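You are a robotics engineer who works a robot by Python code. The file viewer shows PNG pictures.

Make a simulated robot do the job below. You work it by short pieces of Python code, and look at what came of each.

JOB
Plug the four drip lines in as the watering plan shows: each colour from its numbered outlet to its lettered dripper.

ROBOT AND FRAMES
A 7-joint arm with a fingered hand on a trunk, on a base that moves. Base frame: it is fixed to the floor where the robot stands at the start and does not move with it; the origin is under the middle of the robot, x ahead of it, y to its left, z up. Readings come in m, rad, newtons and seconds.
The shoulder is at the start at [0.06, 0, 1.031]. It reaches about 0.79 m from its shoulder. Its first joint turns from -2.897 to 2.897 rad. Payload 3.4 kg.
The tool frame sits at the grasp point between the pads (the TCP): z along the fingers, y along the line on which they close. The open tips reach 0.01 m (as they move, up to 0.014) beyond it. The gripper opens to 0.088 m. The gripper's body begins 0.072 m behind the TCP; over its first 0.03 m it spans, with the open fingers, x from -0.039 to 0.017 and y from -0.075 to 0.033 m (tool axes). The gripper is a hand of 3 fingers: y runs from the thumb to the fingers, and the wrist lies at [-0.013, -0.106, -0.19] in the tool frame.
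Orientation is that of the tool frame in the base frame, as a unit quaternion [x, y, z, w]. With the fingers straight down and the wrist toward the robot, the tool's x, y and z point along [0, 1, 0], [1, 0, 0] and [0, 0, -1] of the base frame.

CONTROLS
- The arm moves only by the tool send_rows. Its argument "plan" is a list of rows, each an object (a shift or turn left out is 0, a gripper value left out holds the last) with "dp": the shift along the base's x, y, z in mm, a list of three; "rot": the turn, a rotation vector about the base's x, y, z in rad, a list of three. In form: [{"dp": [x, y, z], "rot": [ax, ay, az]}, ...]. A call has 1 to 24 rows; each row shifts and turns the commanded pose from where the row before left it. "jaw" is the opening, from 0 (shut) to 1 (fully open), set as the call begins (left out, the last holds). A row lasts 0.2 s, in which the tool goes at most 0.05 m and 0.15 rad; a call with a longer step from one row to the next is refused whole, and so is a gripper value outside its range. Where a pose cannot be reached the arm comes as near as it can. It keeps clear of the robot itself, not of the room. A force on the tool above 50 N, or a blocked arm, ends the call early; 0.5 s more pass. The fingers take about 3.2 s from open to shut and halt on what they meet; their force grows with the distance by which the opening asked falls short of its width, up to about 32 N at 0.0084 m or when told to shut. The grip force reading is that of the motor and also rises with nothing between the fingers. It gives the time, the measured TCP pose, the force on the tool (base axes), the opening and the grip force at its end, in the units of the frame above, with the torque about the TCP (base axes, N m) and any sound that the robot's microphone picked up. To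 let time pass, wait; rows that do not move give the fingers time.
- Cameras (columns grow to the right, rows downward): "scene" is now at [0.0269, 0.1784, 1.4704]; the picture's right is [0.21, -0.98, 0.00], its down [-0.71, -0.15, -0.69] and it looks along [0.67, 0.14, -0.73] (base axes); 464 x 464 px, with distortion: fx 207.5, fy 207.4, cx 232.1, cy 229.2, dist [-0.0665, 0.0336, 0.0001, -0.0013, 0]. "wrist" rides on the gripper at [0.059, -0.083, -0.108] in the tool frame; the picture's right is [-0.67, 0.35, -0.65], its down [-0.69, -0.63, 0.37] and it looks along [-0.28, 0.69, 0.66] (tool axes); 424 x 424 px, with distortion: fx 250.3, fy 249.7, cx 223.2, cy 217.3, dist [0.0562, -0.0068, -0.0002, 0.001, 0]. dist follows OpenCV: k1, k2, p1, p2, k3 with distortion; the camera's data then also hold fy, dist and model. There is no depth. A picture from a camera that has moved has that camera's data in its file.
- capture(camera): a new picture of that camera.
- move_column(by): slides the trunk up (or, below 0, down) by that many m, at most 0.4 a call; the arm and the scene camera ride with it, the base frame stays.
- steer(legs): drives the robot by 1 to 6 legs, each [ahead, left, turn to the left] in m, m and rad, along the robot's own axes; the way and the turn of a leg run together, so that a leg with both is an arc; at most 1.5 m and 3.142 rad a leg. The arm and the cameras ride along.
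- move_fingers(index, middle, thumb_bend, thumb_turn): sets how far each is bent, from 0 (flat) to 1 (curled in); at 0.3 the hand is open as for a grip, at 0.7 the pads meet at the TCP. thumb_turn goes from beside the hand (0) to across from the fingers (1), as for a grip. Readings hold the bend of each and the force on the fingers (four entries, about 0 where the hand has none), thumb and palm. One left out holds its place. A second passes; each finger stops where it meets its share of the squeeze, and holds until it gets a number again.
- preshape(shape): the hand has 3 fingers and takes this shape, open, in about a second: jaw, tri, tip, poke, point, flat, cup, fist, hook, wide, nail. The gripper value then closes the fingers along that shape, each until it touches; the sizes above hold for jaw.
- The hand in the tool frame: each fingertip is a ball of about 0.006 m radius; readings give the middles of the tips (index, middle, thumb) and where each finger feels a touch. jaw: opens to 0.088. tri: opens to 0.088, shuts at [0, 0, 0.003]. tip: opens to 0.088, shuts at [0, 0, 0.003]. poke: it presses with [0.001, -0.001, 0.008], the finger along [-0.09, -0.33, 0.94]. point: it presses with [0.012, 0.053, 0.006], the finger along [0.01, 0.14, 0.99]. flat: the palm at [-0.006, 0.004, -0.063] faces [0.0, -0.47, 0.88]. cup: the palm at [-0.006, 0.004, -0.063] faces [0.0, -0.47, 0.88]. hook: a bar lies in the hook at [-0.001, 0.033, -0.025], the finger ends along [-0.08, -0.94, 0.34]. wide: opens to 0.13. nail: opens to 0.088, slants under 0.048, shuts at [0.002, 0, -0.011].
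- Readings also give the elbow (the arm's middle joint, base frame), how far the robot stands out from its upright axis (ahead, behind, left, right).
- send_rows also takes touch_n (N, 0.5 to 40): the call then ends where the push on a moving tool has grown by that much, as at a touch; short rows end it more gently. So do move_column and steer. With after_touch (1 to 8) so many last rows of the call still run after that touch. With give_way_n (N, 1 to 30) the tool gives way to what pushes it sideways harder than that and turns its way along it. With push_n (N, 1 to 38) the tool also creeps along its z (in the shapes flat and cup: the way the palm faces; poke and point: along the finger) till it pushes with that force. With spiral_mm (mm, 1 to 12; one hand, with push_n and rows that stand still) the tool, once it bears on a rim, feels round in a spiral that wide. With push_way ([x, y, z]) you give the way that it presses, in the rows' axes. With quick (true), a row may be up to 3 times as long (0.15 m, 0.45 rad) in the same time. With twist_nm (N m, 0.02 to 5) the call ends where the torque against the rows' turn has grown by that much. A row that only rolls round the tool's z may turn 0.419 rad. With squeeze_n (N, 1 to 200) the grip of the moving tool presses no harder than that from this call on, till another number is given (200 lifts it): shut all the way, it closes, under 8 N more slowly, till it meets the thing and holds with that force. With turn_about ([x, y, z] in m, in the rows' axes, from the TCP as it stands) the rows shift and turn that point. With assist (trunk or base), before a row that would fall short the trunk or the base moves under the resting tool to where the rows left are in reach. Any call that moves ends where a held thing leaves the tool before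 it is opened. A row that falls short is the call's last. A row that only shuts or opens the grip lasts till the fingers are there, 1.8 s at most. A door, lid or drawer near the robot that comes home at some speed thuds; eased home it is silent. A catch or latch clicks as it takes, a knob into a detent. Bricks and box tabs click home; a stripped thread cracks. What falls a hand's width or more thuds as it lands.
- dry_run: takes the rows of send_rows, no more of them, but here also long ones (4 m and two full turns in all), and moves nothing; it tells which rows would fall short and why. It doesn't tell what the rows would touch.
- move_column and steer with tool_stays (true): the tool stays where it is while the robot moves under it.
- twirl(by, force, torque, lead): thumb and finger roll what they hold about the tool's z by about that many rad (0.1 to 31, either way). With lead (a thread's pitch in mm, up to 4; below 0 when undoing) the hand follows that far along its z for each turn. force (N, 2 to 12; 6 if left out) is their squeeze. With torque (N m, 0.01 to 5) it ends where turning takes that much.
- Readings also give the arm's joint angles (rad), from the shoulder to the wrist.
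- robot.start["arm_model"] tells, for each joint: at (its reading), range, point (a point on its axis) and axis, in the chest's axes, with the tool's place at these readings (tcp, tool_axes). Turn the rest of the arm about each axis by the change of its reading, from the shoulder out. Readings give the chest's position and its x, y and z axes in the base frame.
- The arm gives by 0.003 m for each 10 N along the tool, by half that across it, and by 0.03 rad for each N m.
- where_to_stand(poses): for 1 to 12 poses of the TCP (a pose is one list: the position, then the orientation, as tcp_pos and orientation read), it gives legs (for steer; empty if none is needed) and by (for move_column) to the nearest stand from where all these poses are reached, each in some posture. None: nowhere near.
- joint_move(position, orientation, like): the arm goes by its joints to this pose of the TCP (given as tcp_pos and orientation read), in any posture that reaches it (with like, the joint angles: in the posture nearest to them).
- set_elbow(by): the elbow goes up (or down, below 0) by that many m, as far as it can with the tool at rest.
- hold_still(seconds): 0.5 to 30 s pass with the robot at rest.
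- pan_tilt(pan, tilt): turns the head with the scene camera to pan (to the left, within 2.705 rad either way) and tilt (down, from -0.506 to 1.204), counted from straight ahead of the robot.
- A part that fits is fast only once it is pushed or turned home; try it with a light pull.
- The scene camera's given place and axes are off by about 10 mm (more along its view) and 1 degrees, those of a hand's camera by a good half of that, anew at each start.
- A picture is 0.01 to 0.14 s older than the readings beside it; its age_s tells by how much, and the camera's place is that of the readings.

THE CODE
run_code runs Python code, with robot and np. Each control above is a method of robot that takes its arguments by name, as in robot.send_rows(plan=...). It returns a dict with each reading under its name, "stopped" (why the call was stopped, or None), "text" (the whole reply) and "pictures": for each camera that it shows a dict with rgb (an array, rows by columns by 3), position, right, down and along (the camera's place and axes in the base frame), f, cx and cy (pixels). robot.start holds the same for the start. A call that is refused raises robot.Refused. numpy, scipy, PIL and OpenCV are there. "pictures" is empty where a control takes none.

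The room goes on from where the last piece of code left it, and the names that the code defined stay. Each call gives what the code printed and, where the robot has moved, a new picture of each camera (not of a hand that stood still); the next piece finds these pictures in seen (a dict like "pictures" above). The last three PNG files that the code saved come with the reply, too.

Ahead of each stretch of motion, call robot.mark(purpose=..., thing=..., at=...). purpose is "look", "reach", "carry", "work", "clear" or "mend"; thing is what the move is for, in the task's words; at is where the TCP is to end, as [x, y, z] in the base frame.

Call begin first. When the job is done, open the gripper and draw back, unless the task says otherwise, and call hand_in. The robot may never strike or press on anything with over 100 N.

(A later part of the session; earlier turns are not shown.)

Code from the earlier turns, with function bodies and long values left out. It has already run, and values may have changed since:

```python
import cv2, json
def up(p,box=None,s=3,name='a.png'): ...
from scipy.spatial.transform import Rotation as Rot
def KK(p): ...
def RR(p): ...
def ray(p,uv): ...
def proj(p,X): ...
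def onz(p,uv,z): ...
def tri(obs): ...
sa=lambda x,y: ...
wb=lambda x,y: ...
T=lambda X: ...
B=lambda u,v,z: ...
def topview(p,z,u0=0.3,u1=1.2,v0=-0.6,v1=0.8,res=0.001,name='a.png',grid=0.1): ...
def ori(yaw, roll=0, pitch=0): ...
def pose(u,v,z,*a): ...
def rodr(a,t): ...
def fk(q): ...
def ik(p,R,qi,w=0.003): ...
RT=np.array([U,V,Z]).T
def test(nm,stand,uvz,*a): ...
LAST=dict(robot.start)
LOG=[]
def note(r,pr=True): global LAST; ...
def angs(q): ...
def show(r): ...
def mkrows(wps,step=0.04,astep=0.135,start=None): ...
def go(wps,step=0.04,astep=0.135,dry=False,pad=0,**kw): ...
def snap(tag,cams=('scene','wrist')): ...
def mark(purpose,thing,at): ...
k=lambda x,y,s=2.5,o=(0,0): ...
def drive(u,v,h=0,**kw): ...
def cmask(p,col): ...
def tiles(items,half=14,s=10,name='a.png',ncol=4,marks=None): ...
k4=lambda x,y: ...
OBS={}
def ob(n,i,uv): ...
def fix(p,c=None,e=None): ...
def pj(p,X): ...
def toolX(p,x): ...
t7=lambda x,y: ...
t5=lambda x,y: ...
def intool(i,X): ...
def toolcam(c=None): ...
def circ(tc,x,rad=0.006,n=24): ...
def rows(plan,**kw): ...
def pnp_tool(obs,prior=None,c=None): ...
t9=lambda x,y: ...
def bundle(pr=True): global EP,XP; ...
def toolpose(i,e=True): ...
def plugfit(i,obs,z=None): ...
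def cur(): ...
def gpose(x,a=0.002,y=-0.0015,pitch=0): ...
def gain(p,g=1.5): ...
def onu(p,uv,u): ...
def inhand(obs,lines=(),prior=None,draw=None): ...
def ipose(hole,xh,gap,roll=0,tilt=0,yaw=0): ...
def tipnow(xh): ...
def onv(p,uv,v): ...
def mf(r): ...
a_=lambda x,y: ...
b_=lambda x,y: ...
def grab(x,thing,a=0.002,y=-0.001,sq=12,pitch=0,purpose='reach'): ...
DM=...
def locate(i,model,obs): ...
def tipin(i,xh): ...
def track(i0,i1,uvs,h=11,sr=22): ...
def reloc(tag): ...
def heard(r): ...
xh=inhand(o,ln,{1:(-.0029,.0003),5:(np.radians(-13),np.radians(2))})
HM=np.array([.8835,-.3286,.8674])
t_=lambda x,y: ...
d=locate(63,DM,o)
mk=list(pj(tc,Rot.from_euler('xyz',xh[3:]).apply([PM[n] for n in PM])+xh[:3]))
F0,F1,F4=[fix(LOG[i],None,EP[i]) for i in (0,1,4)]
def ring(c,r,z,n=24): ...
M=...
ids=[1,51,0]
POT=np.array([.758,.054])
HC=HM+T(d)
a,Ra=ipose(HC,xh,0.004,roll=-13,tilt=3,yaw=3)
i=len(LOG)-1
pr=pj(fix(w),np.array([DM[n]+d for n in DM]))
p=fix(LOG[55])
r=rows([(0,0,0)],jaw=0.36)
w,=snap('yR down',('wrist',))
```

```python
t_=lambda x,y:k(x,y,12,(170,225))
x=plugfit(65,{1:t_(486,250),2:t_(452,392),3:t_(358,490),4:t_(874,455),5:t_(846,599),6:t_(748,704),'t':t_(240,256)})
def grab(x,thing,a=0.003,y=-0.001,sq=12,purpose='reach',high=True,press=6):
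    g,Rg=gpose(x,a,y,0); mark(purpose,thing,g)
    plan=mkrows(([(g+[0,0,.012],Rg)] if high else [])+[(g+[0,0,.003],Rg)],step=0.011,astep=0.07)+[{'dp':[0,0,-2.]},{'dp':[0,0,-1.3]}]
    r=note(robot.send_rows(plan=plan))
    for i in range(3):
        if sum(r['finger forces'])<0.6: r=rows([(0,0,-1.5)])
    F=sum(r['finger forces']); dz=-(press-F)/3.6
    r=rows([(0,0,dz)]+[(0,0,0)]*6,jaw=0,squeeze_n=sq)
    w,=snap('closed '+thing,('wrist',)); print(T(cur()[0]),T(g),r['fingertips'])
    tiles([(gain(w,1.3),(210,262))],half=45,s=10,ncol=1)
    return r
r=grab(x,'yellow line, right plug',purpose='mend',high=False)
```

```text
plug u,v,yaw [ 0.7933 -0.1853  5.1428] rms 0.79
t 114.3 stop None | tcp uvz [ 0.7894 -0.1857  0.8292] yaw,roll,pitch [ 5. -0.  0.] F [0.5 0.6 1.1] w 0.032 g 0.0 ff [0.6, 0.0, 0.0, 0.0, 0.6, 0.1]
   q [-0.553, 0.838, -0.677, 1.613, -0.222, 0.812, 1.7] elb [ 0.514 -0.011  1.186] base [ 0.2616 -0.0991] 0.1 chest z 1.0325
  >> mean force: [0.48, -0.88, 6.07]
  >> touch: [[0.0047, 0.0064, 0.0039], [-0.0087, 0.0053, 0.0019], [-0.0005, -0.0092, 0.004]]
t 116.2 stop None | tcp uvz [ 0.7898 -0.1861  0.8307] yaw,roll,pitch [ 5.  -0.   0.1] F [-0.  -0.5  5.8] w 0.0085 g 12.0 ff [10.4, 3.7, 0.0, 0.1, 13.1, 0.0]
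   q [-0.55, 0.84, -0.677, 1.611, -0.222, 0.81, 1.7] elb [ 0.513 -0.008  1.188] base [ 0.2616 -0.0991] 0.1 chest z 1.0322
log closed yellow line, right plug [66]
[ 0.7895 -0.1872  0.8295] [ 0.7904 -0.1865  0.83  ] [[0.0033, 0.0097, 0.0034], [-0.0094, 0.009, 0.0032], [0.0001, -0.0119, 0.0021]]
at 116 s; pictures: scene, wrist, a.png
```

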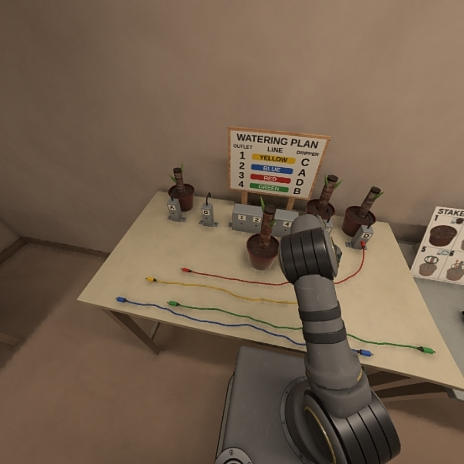

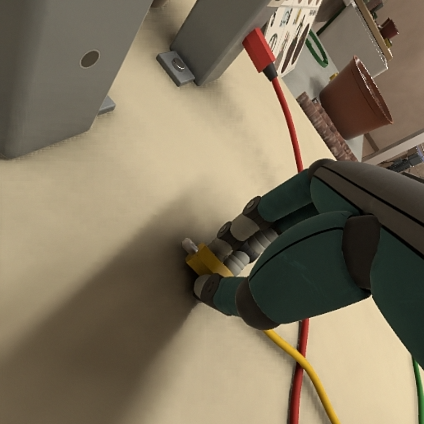

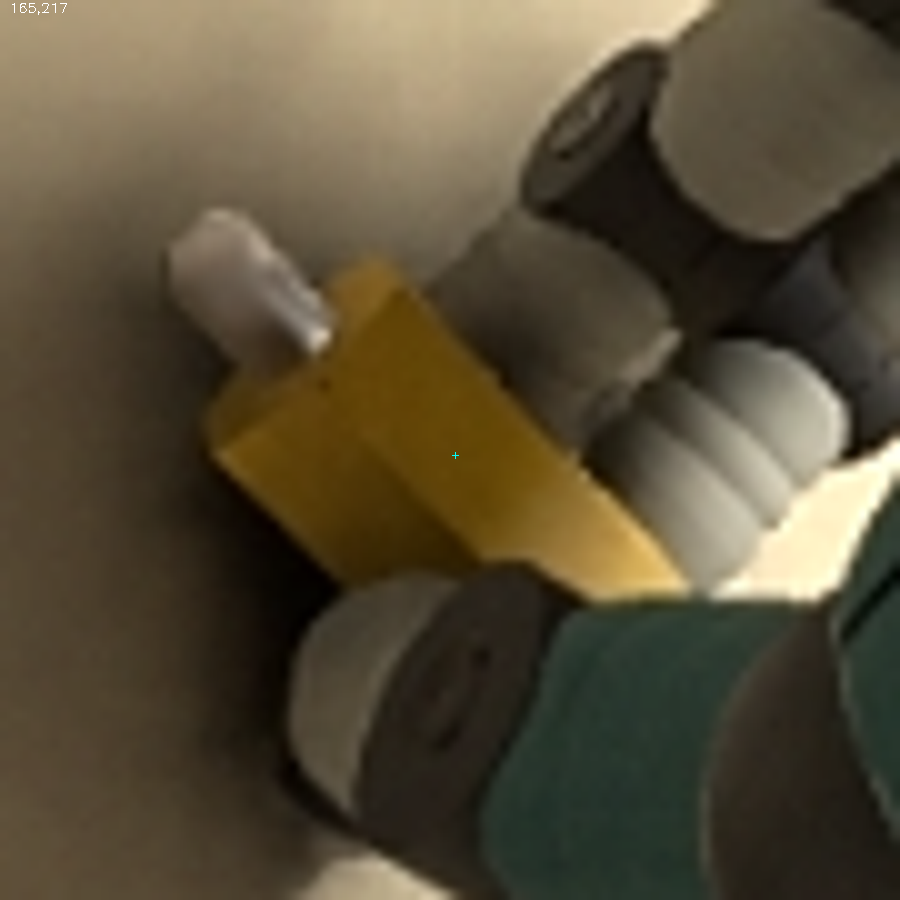

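```python
def holepx(i,X=None,uv=None,h=16):
    p=LOG[i]; c=pj(fix(p),X)[0] if uv is None else np.array(uv,float); g=np.asarray(p['rgb']).astype(float).mean(2)
    x0,y0=max(int(c[0])-h,0),max(int(c[1])-h,0); a=g[y0:y0+2*h,x0:x0+2*h]; cy,cx=int(c[1])-y0,int(c[0])-x0
    lo=a[max(cy-5,0):cy+6,max(cx-5,0):cx+6].min(); m=(a<(np.median(a)+lo+3)/2).astype(np.uint8); n,lab,st,ce=cv2.connectedComponentsWithStats(m)
    j=1+np.argmin([np.hypot(*(ce[j]-[cx,cy]))+(50 if st[j,4]<3 else 0) for j in range(1,n)]); print('hole px',i,ce[j]+[x0,y0],'pred',c,'area',st[j,4]); return ce[j]+[x0,y0]
mark('carry','yellow line, right plug to dripper C',B(.87,-.178,.871))
p,R=cur()
r=go([(p+[0,0,.012],R),(B(.80,-.179,.871),ori(5,-6,3))],step=0.009,astep=0.06)
w,=snap('before C 2',('wrist',)); i=len(LOG)-1
for j in (65,66,i): ob('hC',j,holepx(j,B(.8855,-.1778,.867)))
print(T(tri([(fix(LOG[j]),OBS['hC'][j]) for j in (55,65,66,i)])[0]))
tiles([(gain(w,1.5),(205,260))],half=32,s=16,ncol=1)
```

```text
>> touch: [[0.005, 0.0062, 0.0016], [-0.0083, 0.0053, 0.0015], [-0.0001, -0.008, 0.0043]]
  >> joints allow a turn about the tool's z of: [1.571, -1.222]
t 118.2 stop None | tcp uvz [ 0.8009 -0.1765  0.8708] yaw,roll,pitch [ 5.4 -6.   2.9] F [ 0.8  0.3 -1.3] w 0.0078 g 11.8 ff [6.6, 3.7, 0.1, 0.0, 10.1, 0.0]
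   q [-0.668, 0.808, -0.764, 1.606, -0.295, 0.866, 1.784] elb [0.497 0.006 1.191] base [ 0.2616 -0.0991] 0.1 chest z 1.0322
log before C 2 [67]
hole px 65 [76.0421 94.4947] pred [75.3432 99.1272] area 95
hole px 66 [89.4235 58.5459] pred [89.6856 60.0885] area 196
hole px 67 [ 94.1042 151.9583] pred [ 91.4585 151.2972] area 48
[ 0.8858 -0.1793  0.8665]
at 118 s; pictures: scene, wrist, a.png
```

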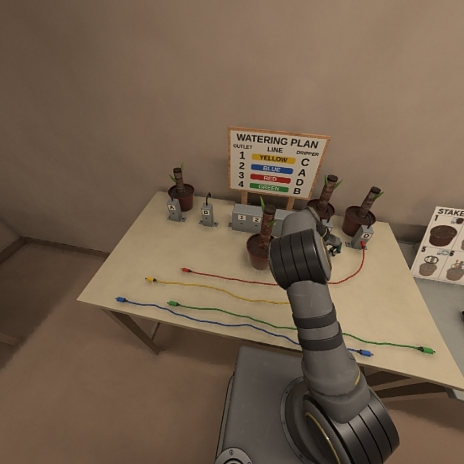

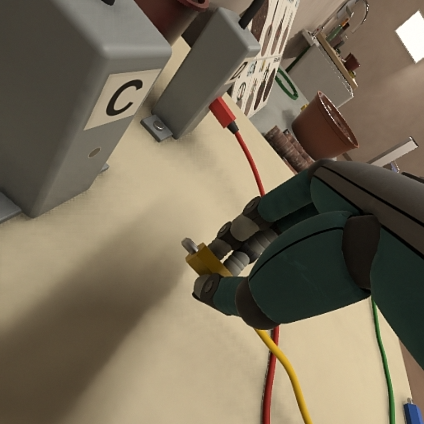

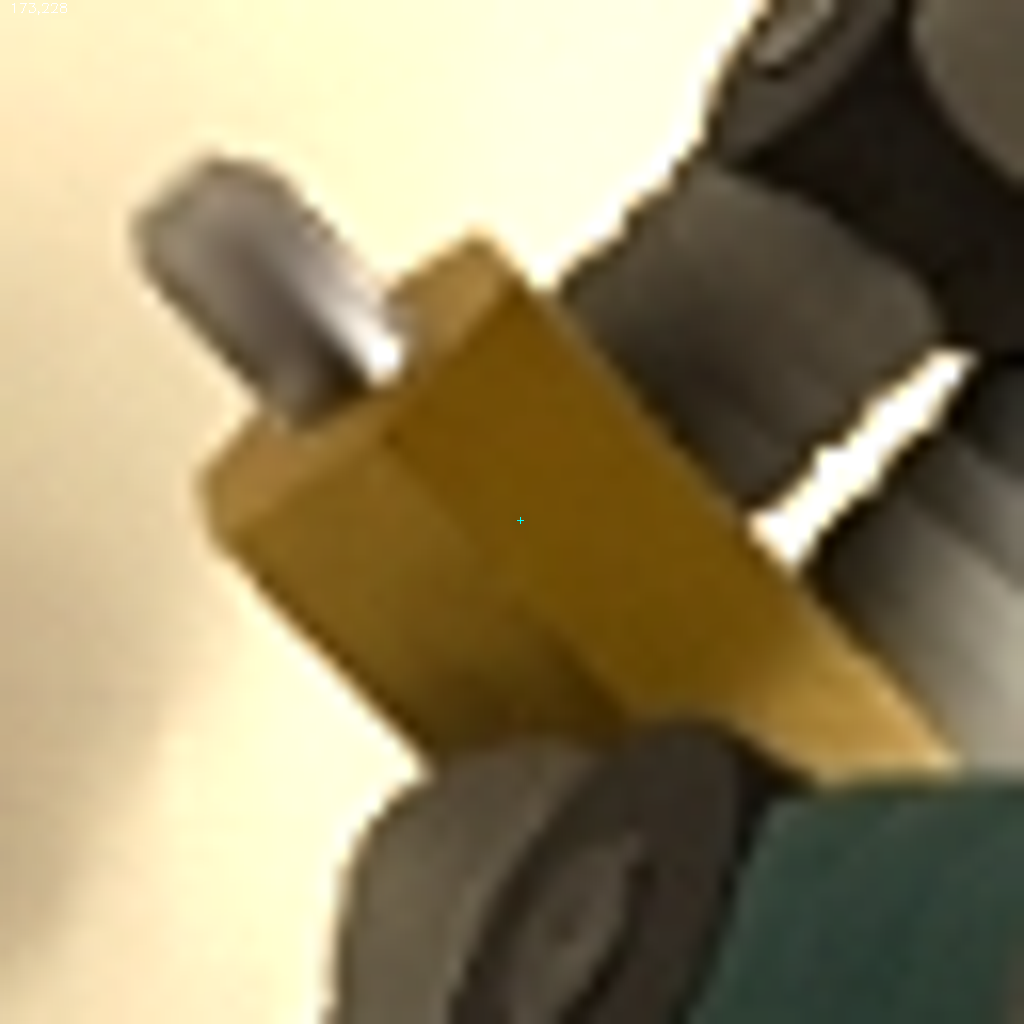

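```python
t_=lambda x,y:k(x,y,16,(173,228))
o={0:t_(478,228),1:t_(526,285),2:t_(385,432),3:t_(220,543),7:t_(192,484),'t':t_(182,203)}
ln=[((1,4),t_(955,760)),((1,4),t_(770,550)),((2,5),t_(630,715)),((3,6),t_(428,770))]
inhand(o,ln); xh=inhand(o,ln,{1:(-.0011,.0003),5:(np.radians(3),np.radians(2))})
HC=np.array([.8857,-.1788,.8668])
a,Ra=ipose(HC,xh,0.004,roll=-9,tilt=2)
r=go([(a,Ra)],step=0.011,astep=0.07); print(r['wrist_torque'],r['fingertips'],tipnow(xh))
w,=snap('at C 4',('wrist',)); i=len(LOG)-1
pr=pj(fix(w),np.array([DM[n]+d for n in DM])); print(pr)
tiles([(gain(w,1.6),c) for c in pr],half=20,s=8,ncol=4)
```

```text
centre [ 4.5 -1.9  2. ] rpy [-11.    1.5   4.6] sd [0.5 0.9 1.2] [1.2 1.2 1. ] tip [24.2 -0.3  1.5] res [ 0.4 -0.5 -0.8 -1.5 -0.2  0.8 -0.9  0.3 -0.1 -0.2  1.7  0.9 -0.1 -0.5  1.  -0.7]
centre [ 4.2 -1.2  3. ] rpy [-11.2   1.9   4.1] sd [0.2 0.3 0.4] [1.2 1.1 0.9] tip [23.9  0.2  2.3] res [ 0.1 -0.5 -1.  -1.4 -0.2  1.  -0.7  0.3 -0.1 -0.5  1.8  1.1 -0.1 -0.7  1.1 -0.2 -0.2  0.5]
  >> touch: [[0.0053, 0.0066, 0.0011], [-0.0084, 0.0047, 0.002], [-0.0001, -0.0086, 0.0035]]
  >> joints allow a turn about the tool's z of: [0.524, -2.967]
t 120.1 stop None | tcp uvz [ 0.8588 -0.1784  0.8691] yaw,roll,pitch [ 4.3 -8.8 -0.2] F [ 1.3  0.3 -0.7] w 0.009 g 12.1 ff [6.4, 4.6, 0.0, 0.0, 11.2, 0.1]
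   q [-0.492, 1.045, -0.693, 1.15, -0.239, 1.1, 1.7] elb [ 0.541 -0.008  1.141] base [ 0.2616 -0.0991] 0.1 chest z 1.0322
[0.0, 0.0, 0.02] [[0.005, 0.0087, 0.0033], [-0.0086, 0.0085, 0.0031], [0.0001, -0.0119, 0.0021]] (array([ 0.8827, -0.1784,  0.8654]), array([0.9992, 0.0088, 0.0395]))
log at C 4 [68]
[[ 69.4739 286.2402]
 [234.2299 138.801 ]
 [111.8626 293.0357]
 [271.4943 162.2464]]
at 120 s; pictures: scene, wrist, a.png
```

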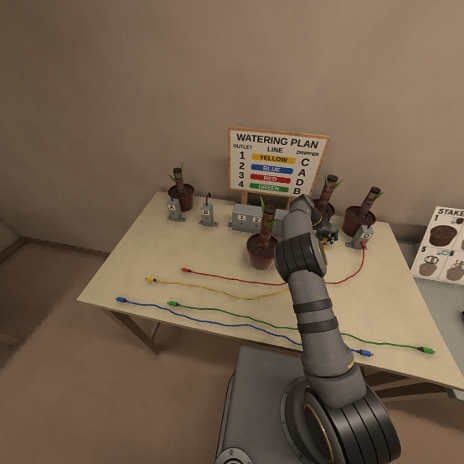

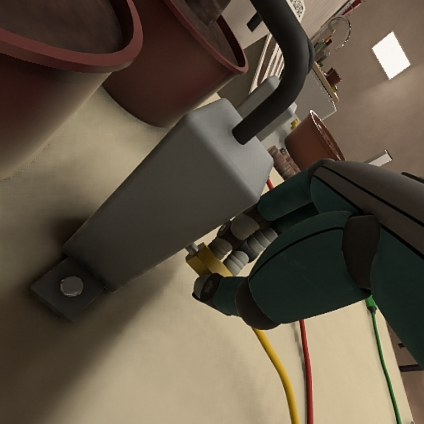

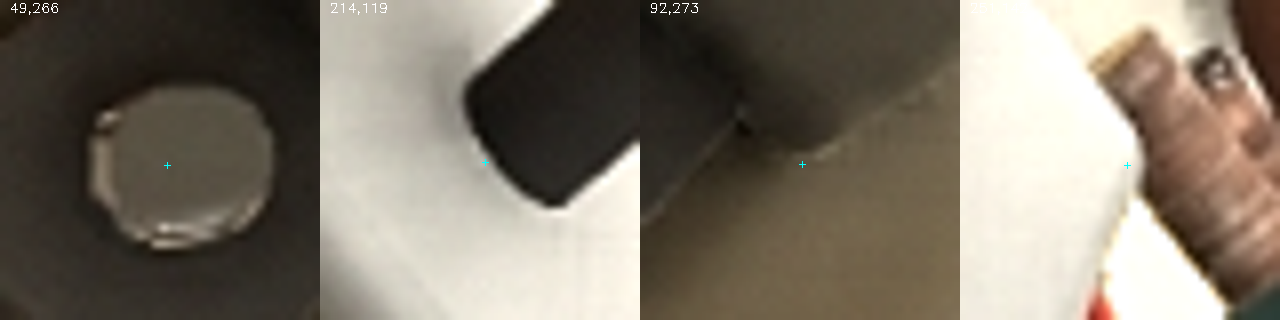

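```python
o={'screw':k(183,161,8,(49,266)),'tube':k(503-320,157,8,(214,119)),'foot':k(812-640,157,8,(92,273)),'fr':k(1143-960,163,8,(251,142))}
d=locate(i,DM,o); t=T(tipin(i,xh)-d); print(t,HM)
REF={'i':i,'obs':{n:o[n] for n in ('screw','tube')},'d':d,'model':DM}
e=(np.array([0,-.329,.8671])-t)*1000; print(e)
mark('work','yellow line, plug into dripper C',ipose(HC,xh,-0.008)[0])
r=rows([(1,e[1],e[2])]+[(1.5,0,0)]*7,touch_n=4); print(r['wrist_torque'])
t=reloc('C touch')
```

```text
shift [0.0019 0.1518 0.0005] res [-0.1 -0.1 -0.  -0.   0.4  0.3 -0.2 -0.2]
[ 0.8808 -0.3302  0.8649] [ 0.8835 -0.3286  0.8674]
[-880.783     1.2296    2.203 ]
  >> touch: [[0.0046, 0.0045, 0.0021], [-0.0091, 0.0047, 0.0021], [-0.0012, -0.009, 0.003]]
  >> stopped in row 6: the force on the tool changed by as much as was asked; the commanded pose now lies on the row's line, as far along as the tool got
t 121.8 stop stopped in row 6: the force on the tool changed by as much as was asked; the commanded pose now lies on the row's line, as far along as the tool got | tcp uvz [ 0.8643 -0.1775  0.8704] yaw,roll,pitch [ 4.4 -8.8 -0.7] F [-2.   1.6 -0.5] w 0.0081 g 11.7 ff [4.9, 4.9, 0.0, 0.0, 11.0, 0.1]
   q [-0.475, 1.063, -0.688, 1.1, -0.236, 1.129, 1.684] elb [ 0.548 -0.014  1.136] base [ 0.2616 -0.0991] 0.1 chest z 1.0322
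[-0.01, 0.04, -0.01]
log C touch [69]
shift [0.001  0.1504 0.0015] res [ 0.  0. -0. -0.]
tip in model frame [ 0.8855 -0.3295  0.8671]
at 122 s; pictures: scene, wrist
```

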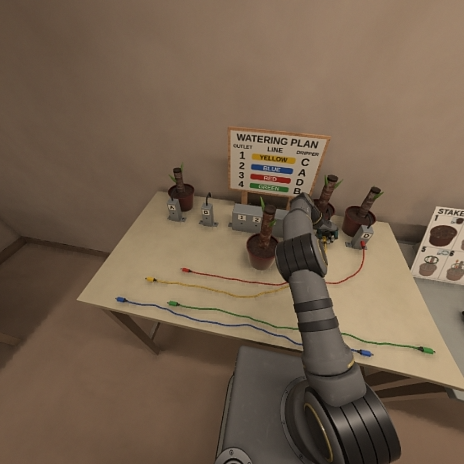

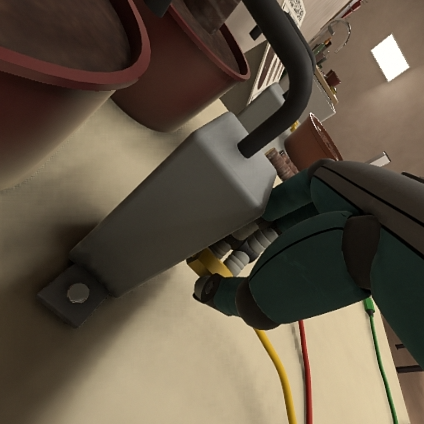

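```python
def press(first,more=4,sq=22,step=(1.5,0,0)):
    r=rows(first,jaw=0,squeeze_n=sq); tot=sum(d[0] for d in first)
    for i in range(more+1):
        F=T(np.array(r['contact_force'])); M=T(np.array(r['wrist_torque'])); print('   total',tot,'M',M.round(2),r['fingertips'],T(cur()[0]))
        if i==more or heard(r) or r['stopped'] or F[0]<-25 or F[0]>-5 or np.abs(M).max()>0.3: break
        r=rows([step,step]); tot+=2*step[0]
    w,=snap('pressed',('wrist',)); up(gain(w,1.3),(140,190,300,330),6,'b.png'); return r
r=press([(1,.7,0),(1.5,0,0),(2,0,0),(2,0,0),(2,0,0),(1.5,0,0)])
```

```text
>> touch: [[0.0032, 0.0048, 0.0024], [-0.0085, 0.0051, 0.0019], [-0.0023, -0.0095, 0.0031]]
t 123.5 stop None | tcp uvz [ 0.8699 -0.1775  0.872 ] yaw,roll,pitch [ 4.1 -9.  -1. ] F [-14.   -0.    0.1] w 0.006 g 22.2 ff [10.8, 9.1, 0.1, 0.0, 21.1, 0.0]
   q [-0.449, 1.094, -0.679, 1.03, -0.227, 1.166, 1.672] elb [ 0.552 -0.016  1.128] base [ 0.2614 -0.0991] 0.1 chest z 1.0325
   total 10.0 M [-0.01 -0.   -0.01] [[0.0029, 0.0088, 0.0027], [-0.0088, 0.0084, 0.002], [-0.0016, -0.0126, 0.0036]] [ 0.8681 -0.18    0.8713]
  >> touch: [[0.0024, 0.0052, 0.0022], [-0.009, 0.0041, 0.0023], [-0.002, -0.009, 0.0026]]
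  >> heard: snap
t 124.3 stop None | tcp uvz [ 0.8711 -0.1768  0.8723] yaw,roll,pitch [ 4.  -9.1 -0.4] F [-18.5   1.6  -0.6] w 0.0065 g 21.6 ff [18.4, 9.0, 0.0, 0.1, 21.3, 0.0]
   q [-0.442, 1.105, -0.677, 1.009, -0.223, 1.173, 1.677] elb [ 0.552 -0.018  1.126] base [ 0.2615 -0.099 ] 0.1 chest z 1.0325
   total 13.0 M [-0.01 -0.4  -0.07] [[0.0023, 0.0076, 0.0029], [-0.0088, 0.0084, 0.002], [-0.0016, -0.0126, 0.0036]] [ 0.8717 -0.1797  0.8721]
log pressed [70]
at 124 s; pictures: scene, wrist, b.png
```

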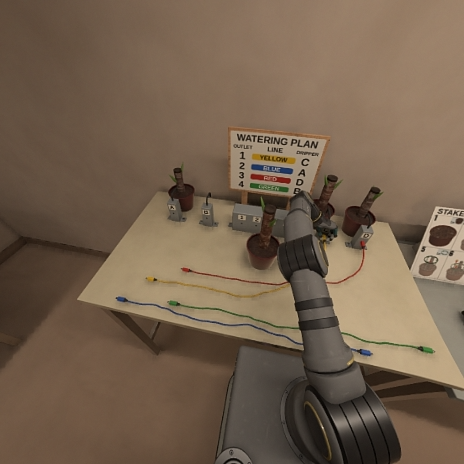

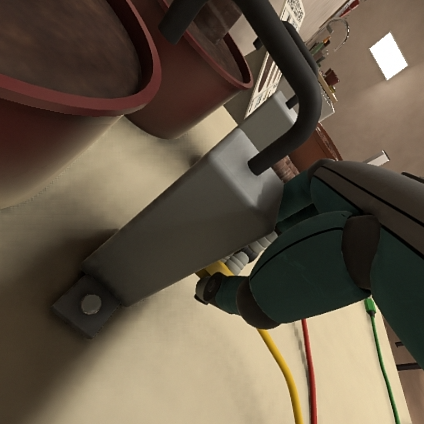

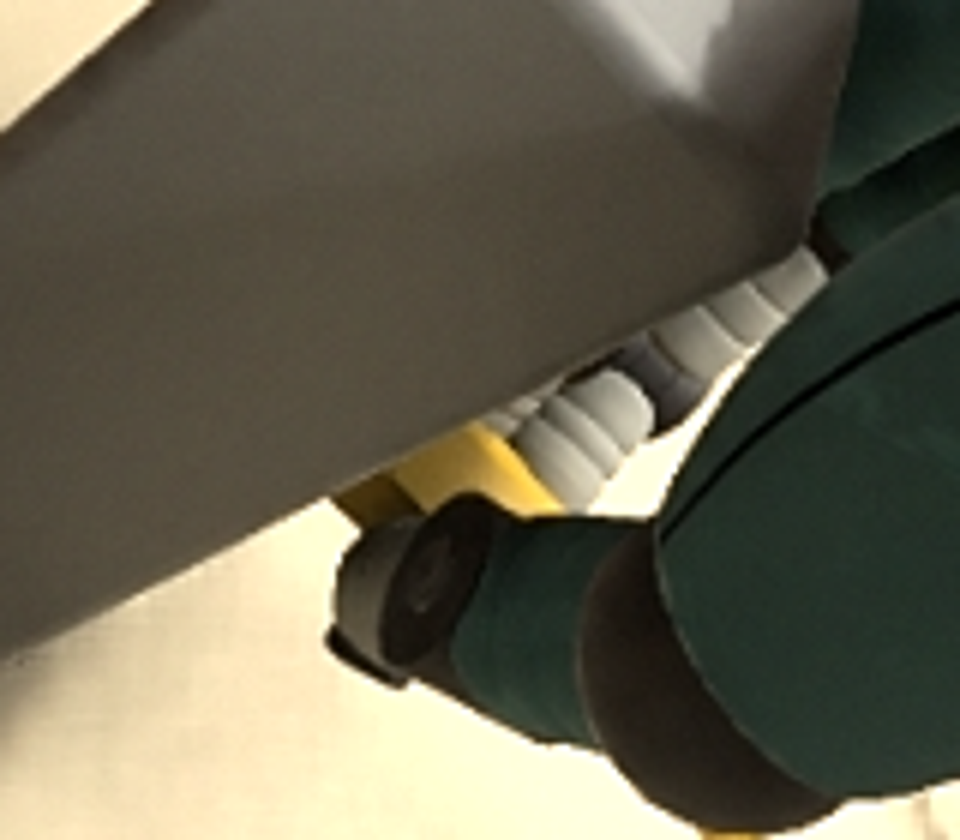

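```python
def pull(mm):
    r=rows([(-mm*.25,0,0),(-mm*.3,0,0),(-mm*.3,0,0),(-mm*.15,0,0)]); F=T(np.array(r['contact_force']))
    if F[0]<2.5:
        r=rows([(-max(1.2,(4-F[0])/2.2),0,0)]); F=T(np.array(r['contact_force']))
    print('   pull',F.round(1),T(cur()[0])); return F[0]
f=pull(10.5)
if f>2.5:
    mark('clear','yellow plug in dripper C',B(.81,-.178,.895))
    r=rows([(f/3,0,0),(0,0,0),(0,0,0),(0,0,0)],jaw=0.36)
    p,R=cur()
    r=go([(p+B(-.012,0,.016),R),(B(.812,-.178,.90),ori(4))],step=0.014)
    s,w=snap('C look')
    up(gain(w,1.2),(0,60,280,300),4,'b.png'); up(s,(100,150,464,400),3.5,'a.png')
```

```text
>> touch: [[0.0027, 0.0045, 0.002], [-0.0078, 0.0033, 0.0013], [0.0015, -0.0089, 0.0036]]
t 125.4 stop None | tcp uvz [ 0.8685 -0.1745  0.8713] yaw,roll,pitch [ 4.5 -8.9 -0.4] F [ 8.4  2.3 -0.7] w 0.0069 g 22.1 ff [10.9, 6.8, 0.0, 0.0, 20.7, 0.1]
   q [-0.471, 1.068, -0.686, 1.08, -0.234, 1.136, 1.682] elb [ 0.547 -0.013  1.136] base [ 0.2618 -0.0991] 0.1 chest z 1.0309
   pull [ 8.4  2.3 -0.7] [ 0.8683 -0.1771  0.8716]
  >> mean force: [0.08, 0.44, 0.23]
  >> touch: [[0.0151, 0.0262, -0.0502], -, -]
t 126.8 stop None | tcp uvz [ 0.8686 -0.1775  0.8701] yaw,roll,pitch [ 4.4 -8.9 -0.5] F [-0.2  0.2 -0.2] w 0.0315 g 0.1 ff [0.4, 0.1, 0.0, 0.1, 0.1, 0.0]
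   q [-0.461, 1.08, -0.682, 1.059, -0.23, 1.148, 1.679] elb [ 0.55  -0.012  1.13 ] base [ 0.2616 -0.0991] 0.1 chest z 1.0312
  >> joints allow a turn about the tool's z of: [1.047, -3.491]
t 128.5 stop None | tcp uvz [ 0.8136 -0.1757  0.9008] yaw,roll,pitch [4.1 0.2 0.2] F [ 0.6 -0.2  0.5] w 0.0323 g 0.1 ff [0.0, 0.1, 0.0, 0.0, 0.0, 0.0]
   q [-0.541, 0.766, -0.695, 1.45, -0.213, 1.021, 1.623] elb [ 0.505 -0.021  1.203] base [ 0.2616 -0.0991] 0.1 chest z 1.0312
log C look [71, 72]
at 129 s; pictures: scene, wrist, b.png, a.png
```

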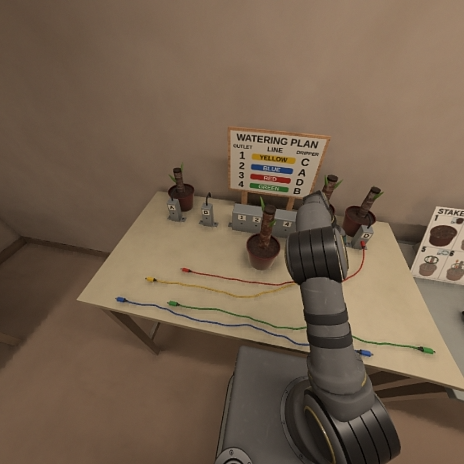

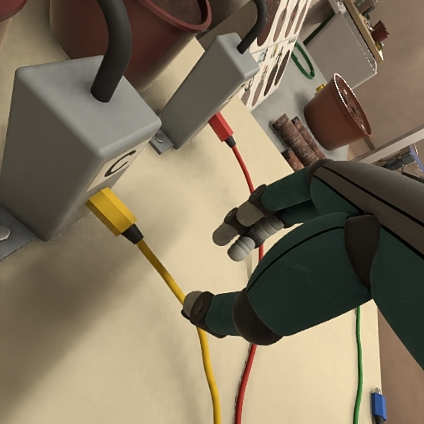

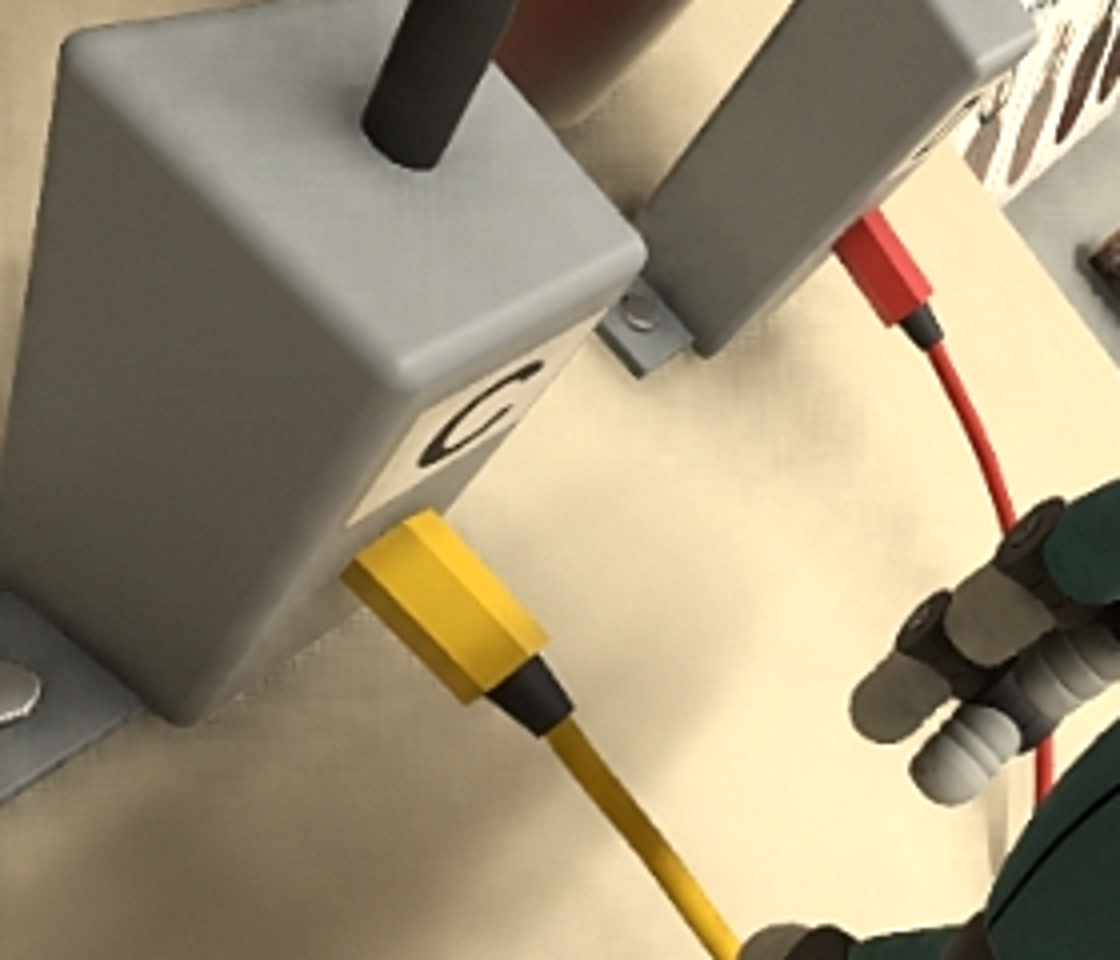

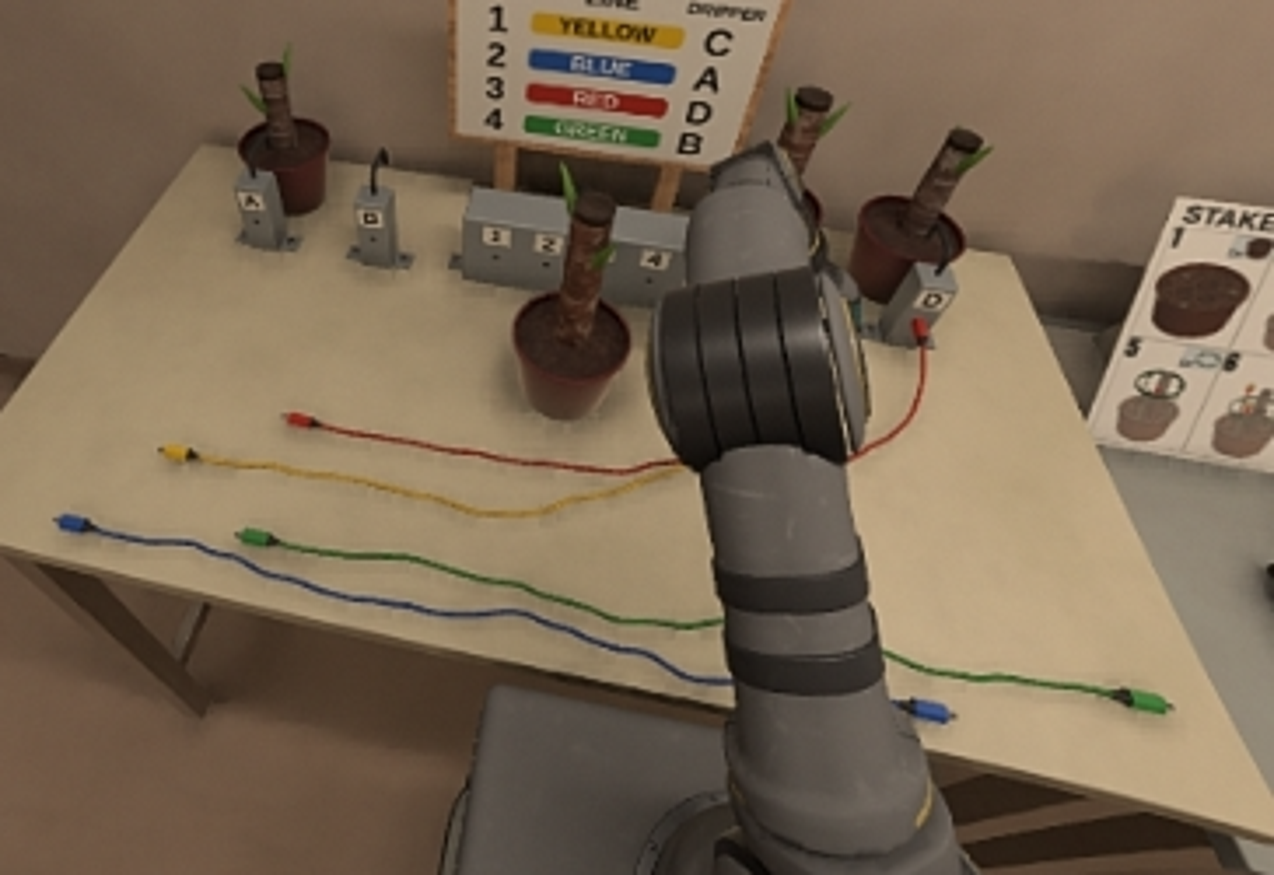

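```python
HAND=[((0,0,0),(0,0,-.001),.012),((0,-.012,0),(0,-.03,-.036),.009),((.003,-.027,-.04),(.004,-.018,-.075),.014),((.006,.012,0),(.008,.03,-.03),.008),((.008,.03,-.03),(.011,.025,-.065),.008),((-.009,.012,0),(-.013,.033,-.03),.008),((-.013,.033,-.03),(-.015,.025,-.065),.009),
      ((-.011,.008,-.08),(-.011,-.045,-.1),.028),((-.013,-.05,-.115),(-.013,-.106,-.19),.04),((.062,-.088,-.113),(.062,-.089,-.114),.022),((.06,-.088,-.113),(.01,-.07,-.14),.01)]
def spheres(p,R,pts):
    S=[]
    for a,b,rad in HAND:
        for f in np.linspace(0,1,5): S.append(np.r_[p+R.apply(np.array(a)*(1-f)+np.array(b)*f),rad])
    for f in np.linspace(0,1,12): S.append(np.r_[pts[5]*(1-f)+pts[3]*f,.05 if f in(0,1) else .043])
    S=np.array(S); S[:,:3]=S[:,:3]@RT; return S
def segd(P_,a,b):
    a,b=np.array(a),np.array(b); t=np.clip((P_-a)@(b-a)/((b-a)@(b-a)),0,1); return np.linalg.norm(P_-a-t[:,None]*(b-a),axis=1)
def boxd(P_,lo,hi): return np.linalg.norm(np.maximum(np.maximum(np.array(lo)-P_,P_-np.array(hi)),0),axis=1)
def potd(P_,c):
    rr=np.linalg.norm(P_[:,:2]-c,axis=1); Q=np.c_[rr,P_[:,2],0*rr]; return np.minimum(segd(Q,(.04,.82,0),(.059,.906,0)),segd(Q,(0,.906,0),(.059,.906,0)))
def clear(S):
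    P_=S[:,:3]; D={'stem':np.hypot(np.maximum(np.linalg.norm(P_[:,:2]-POT,axis=1)-.021,0),np.maximum(P_[:,2]-1.078,0)),'leaf':np.minimum(segd(P_,(.737,.048,1.027),(.716,.036,1.071)),segd(P_,(.77,.071,1.05),(.784,.087,1.095)))-.004,'pot':potd(P_,POT),'man':boxd(P_,(.887,-.068,.8),(.95,.194,.925)),'sign':boxd(P_,(.985,-.11,.8),(1.02,.24,1.22))}
    for v in (.452,-.178,-.328): D['plants']=np.minimum(D.get('plants',9),np.minimum(potd(P_,np.array([.99,v])),segd(P_,(.99,v,.9),(.99,v,1.08))-.045))
    return {n:(d-S[:,3]).min() for n,d in D.items()}
def sim(wps,every=3,base=None,start=None,q=None,**kw):
    p,R=start or cur(); q=np.array(LAST['joint angles']) if q is None else q; C=np.array(LAST['chest axes']).T; c=np.array(LAST['chest position'])
    if base is not None: c=B(base[0],base[1],c[2])
    rs=mkrows(wps,start=(p,R),**kw); best={}
    for j,row in enumerate(rs):
        p=p+np.array(row['dp'])/1000; R=Rot.from_rotvec(row['rot'])*R
        q,e=ik(C.T@(p-c),C.T@R.as_matrix(),q,w=0); pts=fk(q)[2]@C.T+c; cl=clear(spheres(p,R,pts))
        for n in cl: best[n]=min(best.get(n,(9,0)),(round(cl[n]*1000),j))
        if j%every==0 or j==len(rs)-1: print(j,T(p).round(3),'e%.3f'%e,q.round(2),'elb',T(pts[3]).round(2),{n:round(v*1000) for n,v in cl.items() if v<.05})
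    print(best); return p,R,q
def blob(i,col,X,h=14):
    p=LOG[i]; m=cmask(p,col).astype(np.uint8); c=pj(fix(p),X)[0]; m=cv2.morphologyEx(m,cv2.MORPH_OPEN,np.ones((3,3),np.uint8)); ys,xs=np.nonzero(m); s_=np.hypot(xs-c[0],ys-c[1])<h
    return T(onz(fix(p),(xs[s_].mean(),ys[s_].mean()),.8275))
print(blob(71,'r',B(.65,.35,.826)),blob(71,'y',B(.59,.42,.826)),blob(71,'g',B(.52,.31,.826)),T(XP['green L']))
wp=[(B(.66,-.155,.90),ori(10)),(B(.612,-.03,.90),ori(22)),(B(.62,.15,.89),ori(55)),(B(.655,.345,.87),ori(88))]
_=sim(wp); r=go(wp,dry=True)
```

```text
[0.6524 0.314  0.8275] [0.5919 0.4275 0.8275] [0.524  0.3133 0.8275] [0.524  0.3137 0.8266]
0 [ 0.792 -0.178  0.9  ] e0.000 [-0.6   0.69 -0.72  1.58 -0.25  0.97  1.65] elb [ 0.49 -0.02  1.22] {}
3 [ 0.675 -0.161  0.9  ] e0.000 [-0.97  0.27 -0.89  2.17 -0.6   0.86  1.93] elb [ 0.4  -0.04  1.28] {}
6 [ 0.616 -0.065  0.9  ] e0.000 [-1.22  0.03 -0.73  2.35 -0.74  1.02  2.21] elb [ 0.36 -0.08  1.29] {}
9 [0.614 0.053 0.897] e0.000 [-1.35  0.19 -0.56  2.2  -0.66  1.    2.14] elb [ 0.36 -0.03  1.28] {}
12 [0.622 0.171 0.888] e0.000 [-1.38  0.4  -0.43  1.95 -0.63  0.91  1.95] elb [0.36 0.02 1.26] {}
15 [0.641 0.288 0.877] e0.000 [-1.31  0.65 -0.3   1.57 -0.6   0.85  1.68] elb [0.38 0.07 1.22] {}
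17 [0.655 0.345 0.87 ] e0.000 [-1.24  0.81 -0.22  1.32 -0.58  0.83  1.5 ] elb [0.4  0.09 1.19] {}
{'stem': (9, 0), 'leaf': (9, 0), 'pot': (9, 0), 'man': (9, 0), 'sign': (9, 0), 'plants': (9, 0)}
18 every row is in reach
fingertips at the last pose, as now bent (base frame): [[0.473, 0.601, 0.867], [0.479, 0.587, 0.867], [0.433, 0.58, 0.867]]
at 129 s; pictures: scene, wrist
```

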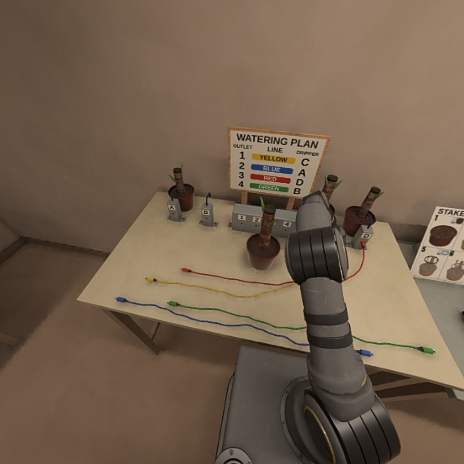

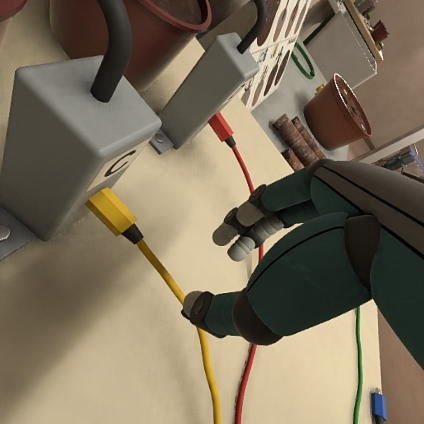

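```python
def sim(wps,every=3,base=None,start=None,q=None,**kw):
    p,R=start or cur(); q=np.array(LAST['joint angles']) if q is None else q; C=np.array(LAST['chest axes']).T; c=np.array(LAST['chest position'])
    if base is not None: c=B(base[0],base[1],c[2])
    rs=mkrows(wps,start=(p,R),**kw); best={}
    for j,row in enumerate(rs):
        p=p+np.array(row['dp'])/1000; R=Rot.from_rotvec(row['rot'])*R
        q,e=ik(C.T@(p-c),C.T@R.as_matrix(),q,w=0); pts=fk(q)[2]@C.T+c; cl=clear(spheres(p,R,pts))
        for n in cl: best[n]=min(best.get(n,(999,0)),(round(cl[n]*1000),j))
        if j%every==0 or j==len(rs)-1: print(j,T(p).round(3),'e%.3f'%e,q.round(2),'elb',T(pts[3]).round(2),{n:round(v*1000) for n,v in cl.items() if v<.04})
    print(best); return p,R,q
def over(col,X):
    s,w=snap('over '+col); i=len(LOG)-1; c=pj(fix(w),X)[0]; print(T(cur()[0])); tiles([(gain(w,1.25),c)],half=40,s=10,ncol=1,marks=[[]]); return i
wp=[(B(.66,-.155,.90),ori(10)),(B(.615,-.03,.90),ori(25)),(B(.622,.15,.89),ori(60)),(B(.653,.311,.872),ori(90))]
mark('reach','red line, left plug',B(.653,.311,.83))
r=go(wp)
i=over('r',B(.6524,.314,.8265))
```

```text
>> joints allow a turn about the tool's z of: [1.047, -2.618]
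t 133.3 stop None | tcp uvz [0.6563 0.3123 0.8724] yaw,roll,pitch [90.   0.  -0.2] F [0.  0.  1.1] w 0.0323 g 0.1 ff [0.0, 0.0, 0.0, 0.0, 0.0, 0.0]
   q [-1.292, 0.696, -0.325, 1.515, -0.557, 0.709, 1.457] elb [0.388 0.076 1.209] base [ 0.2616 -0.0991] 0.1 chest z 1.032
log over r [73, 74]
[0.6552 0.3109 0.8725]
at 133 s; pictures: scene, wrist, a.png
```

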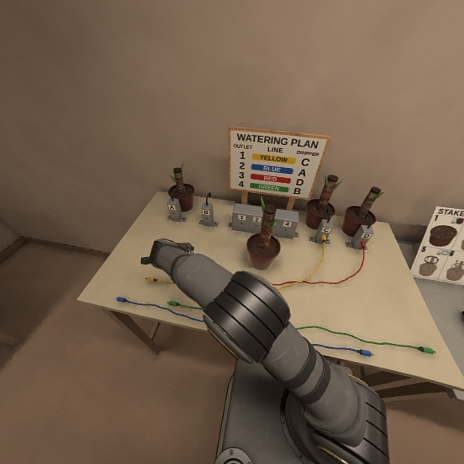

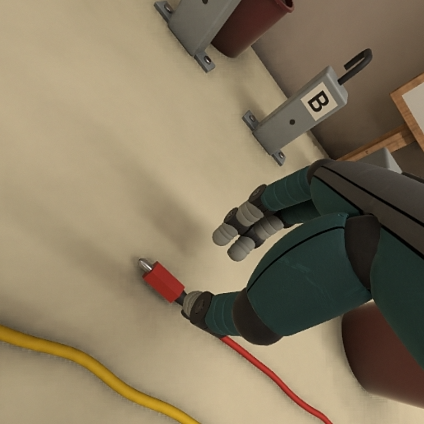

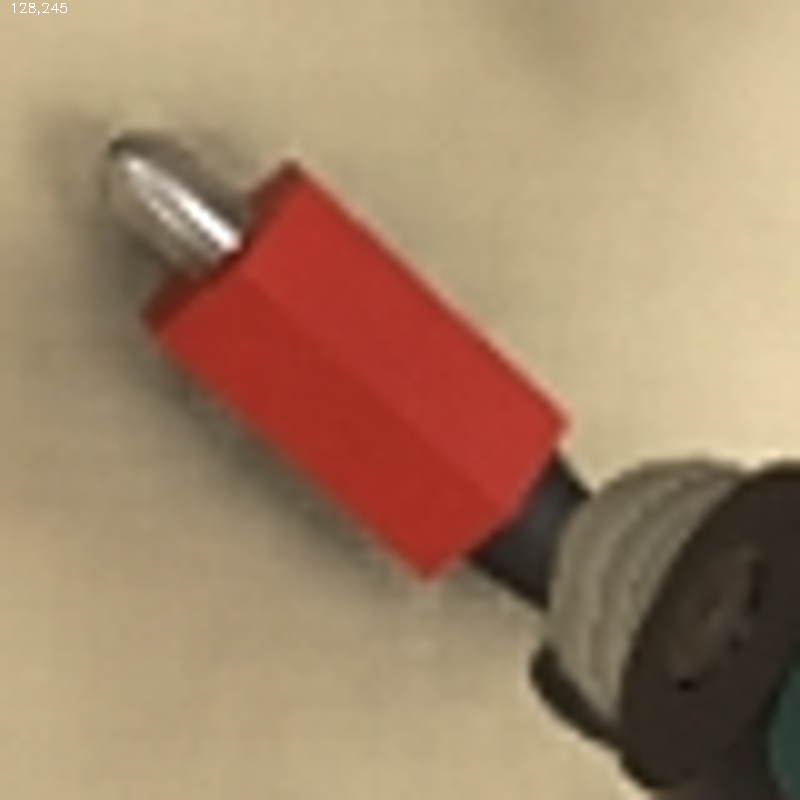

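```python
t_=lambda x,y:k(x,y,10,(128,245))
x=plugfit(i,{1:t_(306,168),2:t_(243,254),3:t_(156,336),4:t_(572,420),5:t_(511,507),6:t_(426,584),'t':t_(128,155)})
ob('holeB',i,holepx(i,XP['holeB'],h=9))
r=grab(x,'red line, left plug',a=0.0028)
```

```text
plug u,v,yaw [ 0.6526  0.3183 87.2188] rms 0.45
hole px 74 [292.     121.7083] pred [293.3821 123.0818] area 24
t 135.1 stop None | tcp uvz [0.6551 0.3172 0.8292] yaw,roll,pitch [87.3 -0.3  0.1] F [-0.4 -0.   0.6] w 0.0321 g 0.0 ff [0.0, 0.1, 0.0, 0.1, 1.6, 0.0]
   q [-1.319, 0.813, -0.349, 1.484, -0.56, 0.67, 1.569] elb [0.385 0.099 1.185] base [ 0.2616 -0.0991] 0.1 chest z 1.032
  >> mean force: [-1.22, -0.45, 4.6]
  >> touch: [[0.0054, 0.0046, 0.0038], [-0.0092, 0.0045, 0.0033], [0.0004, -0.0111, 0.0055]]
t 136.9 stop None | tcp uvz [0.6538 0.317  0.8308] yaw,roll,pitch [87.3 -0.2  0.1] F [-0.9 -0.   4. ] w 0.0094 g 11.9 ff [6.2, 5.0, 0.0, 0.0, 13.4, 0.0]
   q [-1.319, 0.813, -0.347, 1.484, -0.559, 0.67, 1.569] elb [0.385 0.098 1.188] base [ 0.2616 -0.0991] 0.1 chest z 1.032
log closed red line, left plug [75]
[0.6542 0.3141 0.8303] [0.6534 0.3155 0.83  ] [[0.0053, 0.0087, 0.003], [-0.009, 0.0076, 0.0042], [0.0003, -0.0136, 0.0029]]
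at 137 s; pictures: scene, wrist, a.png
```

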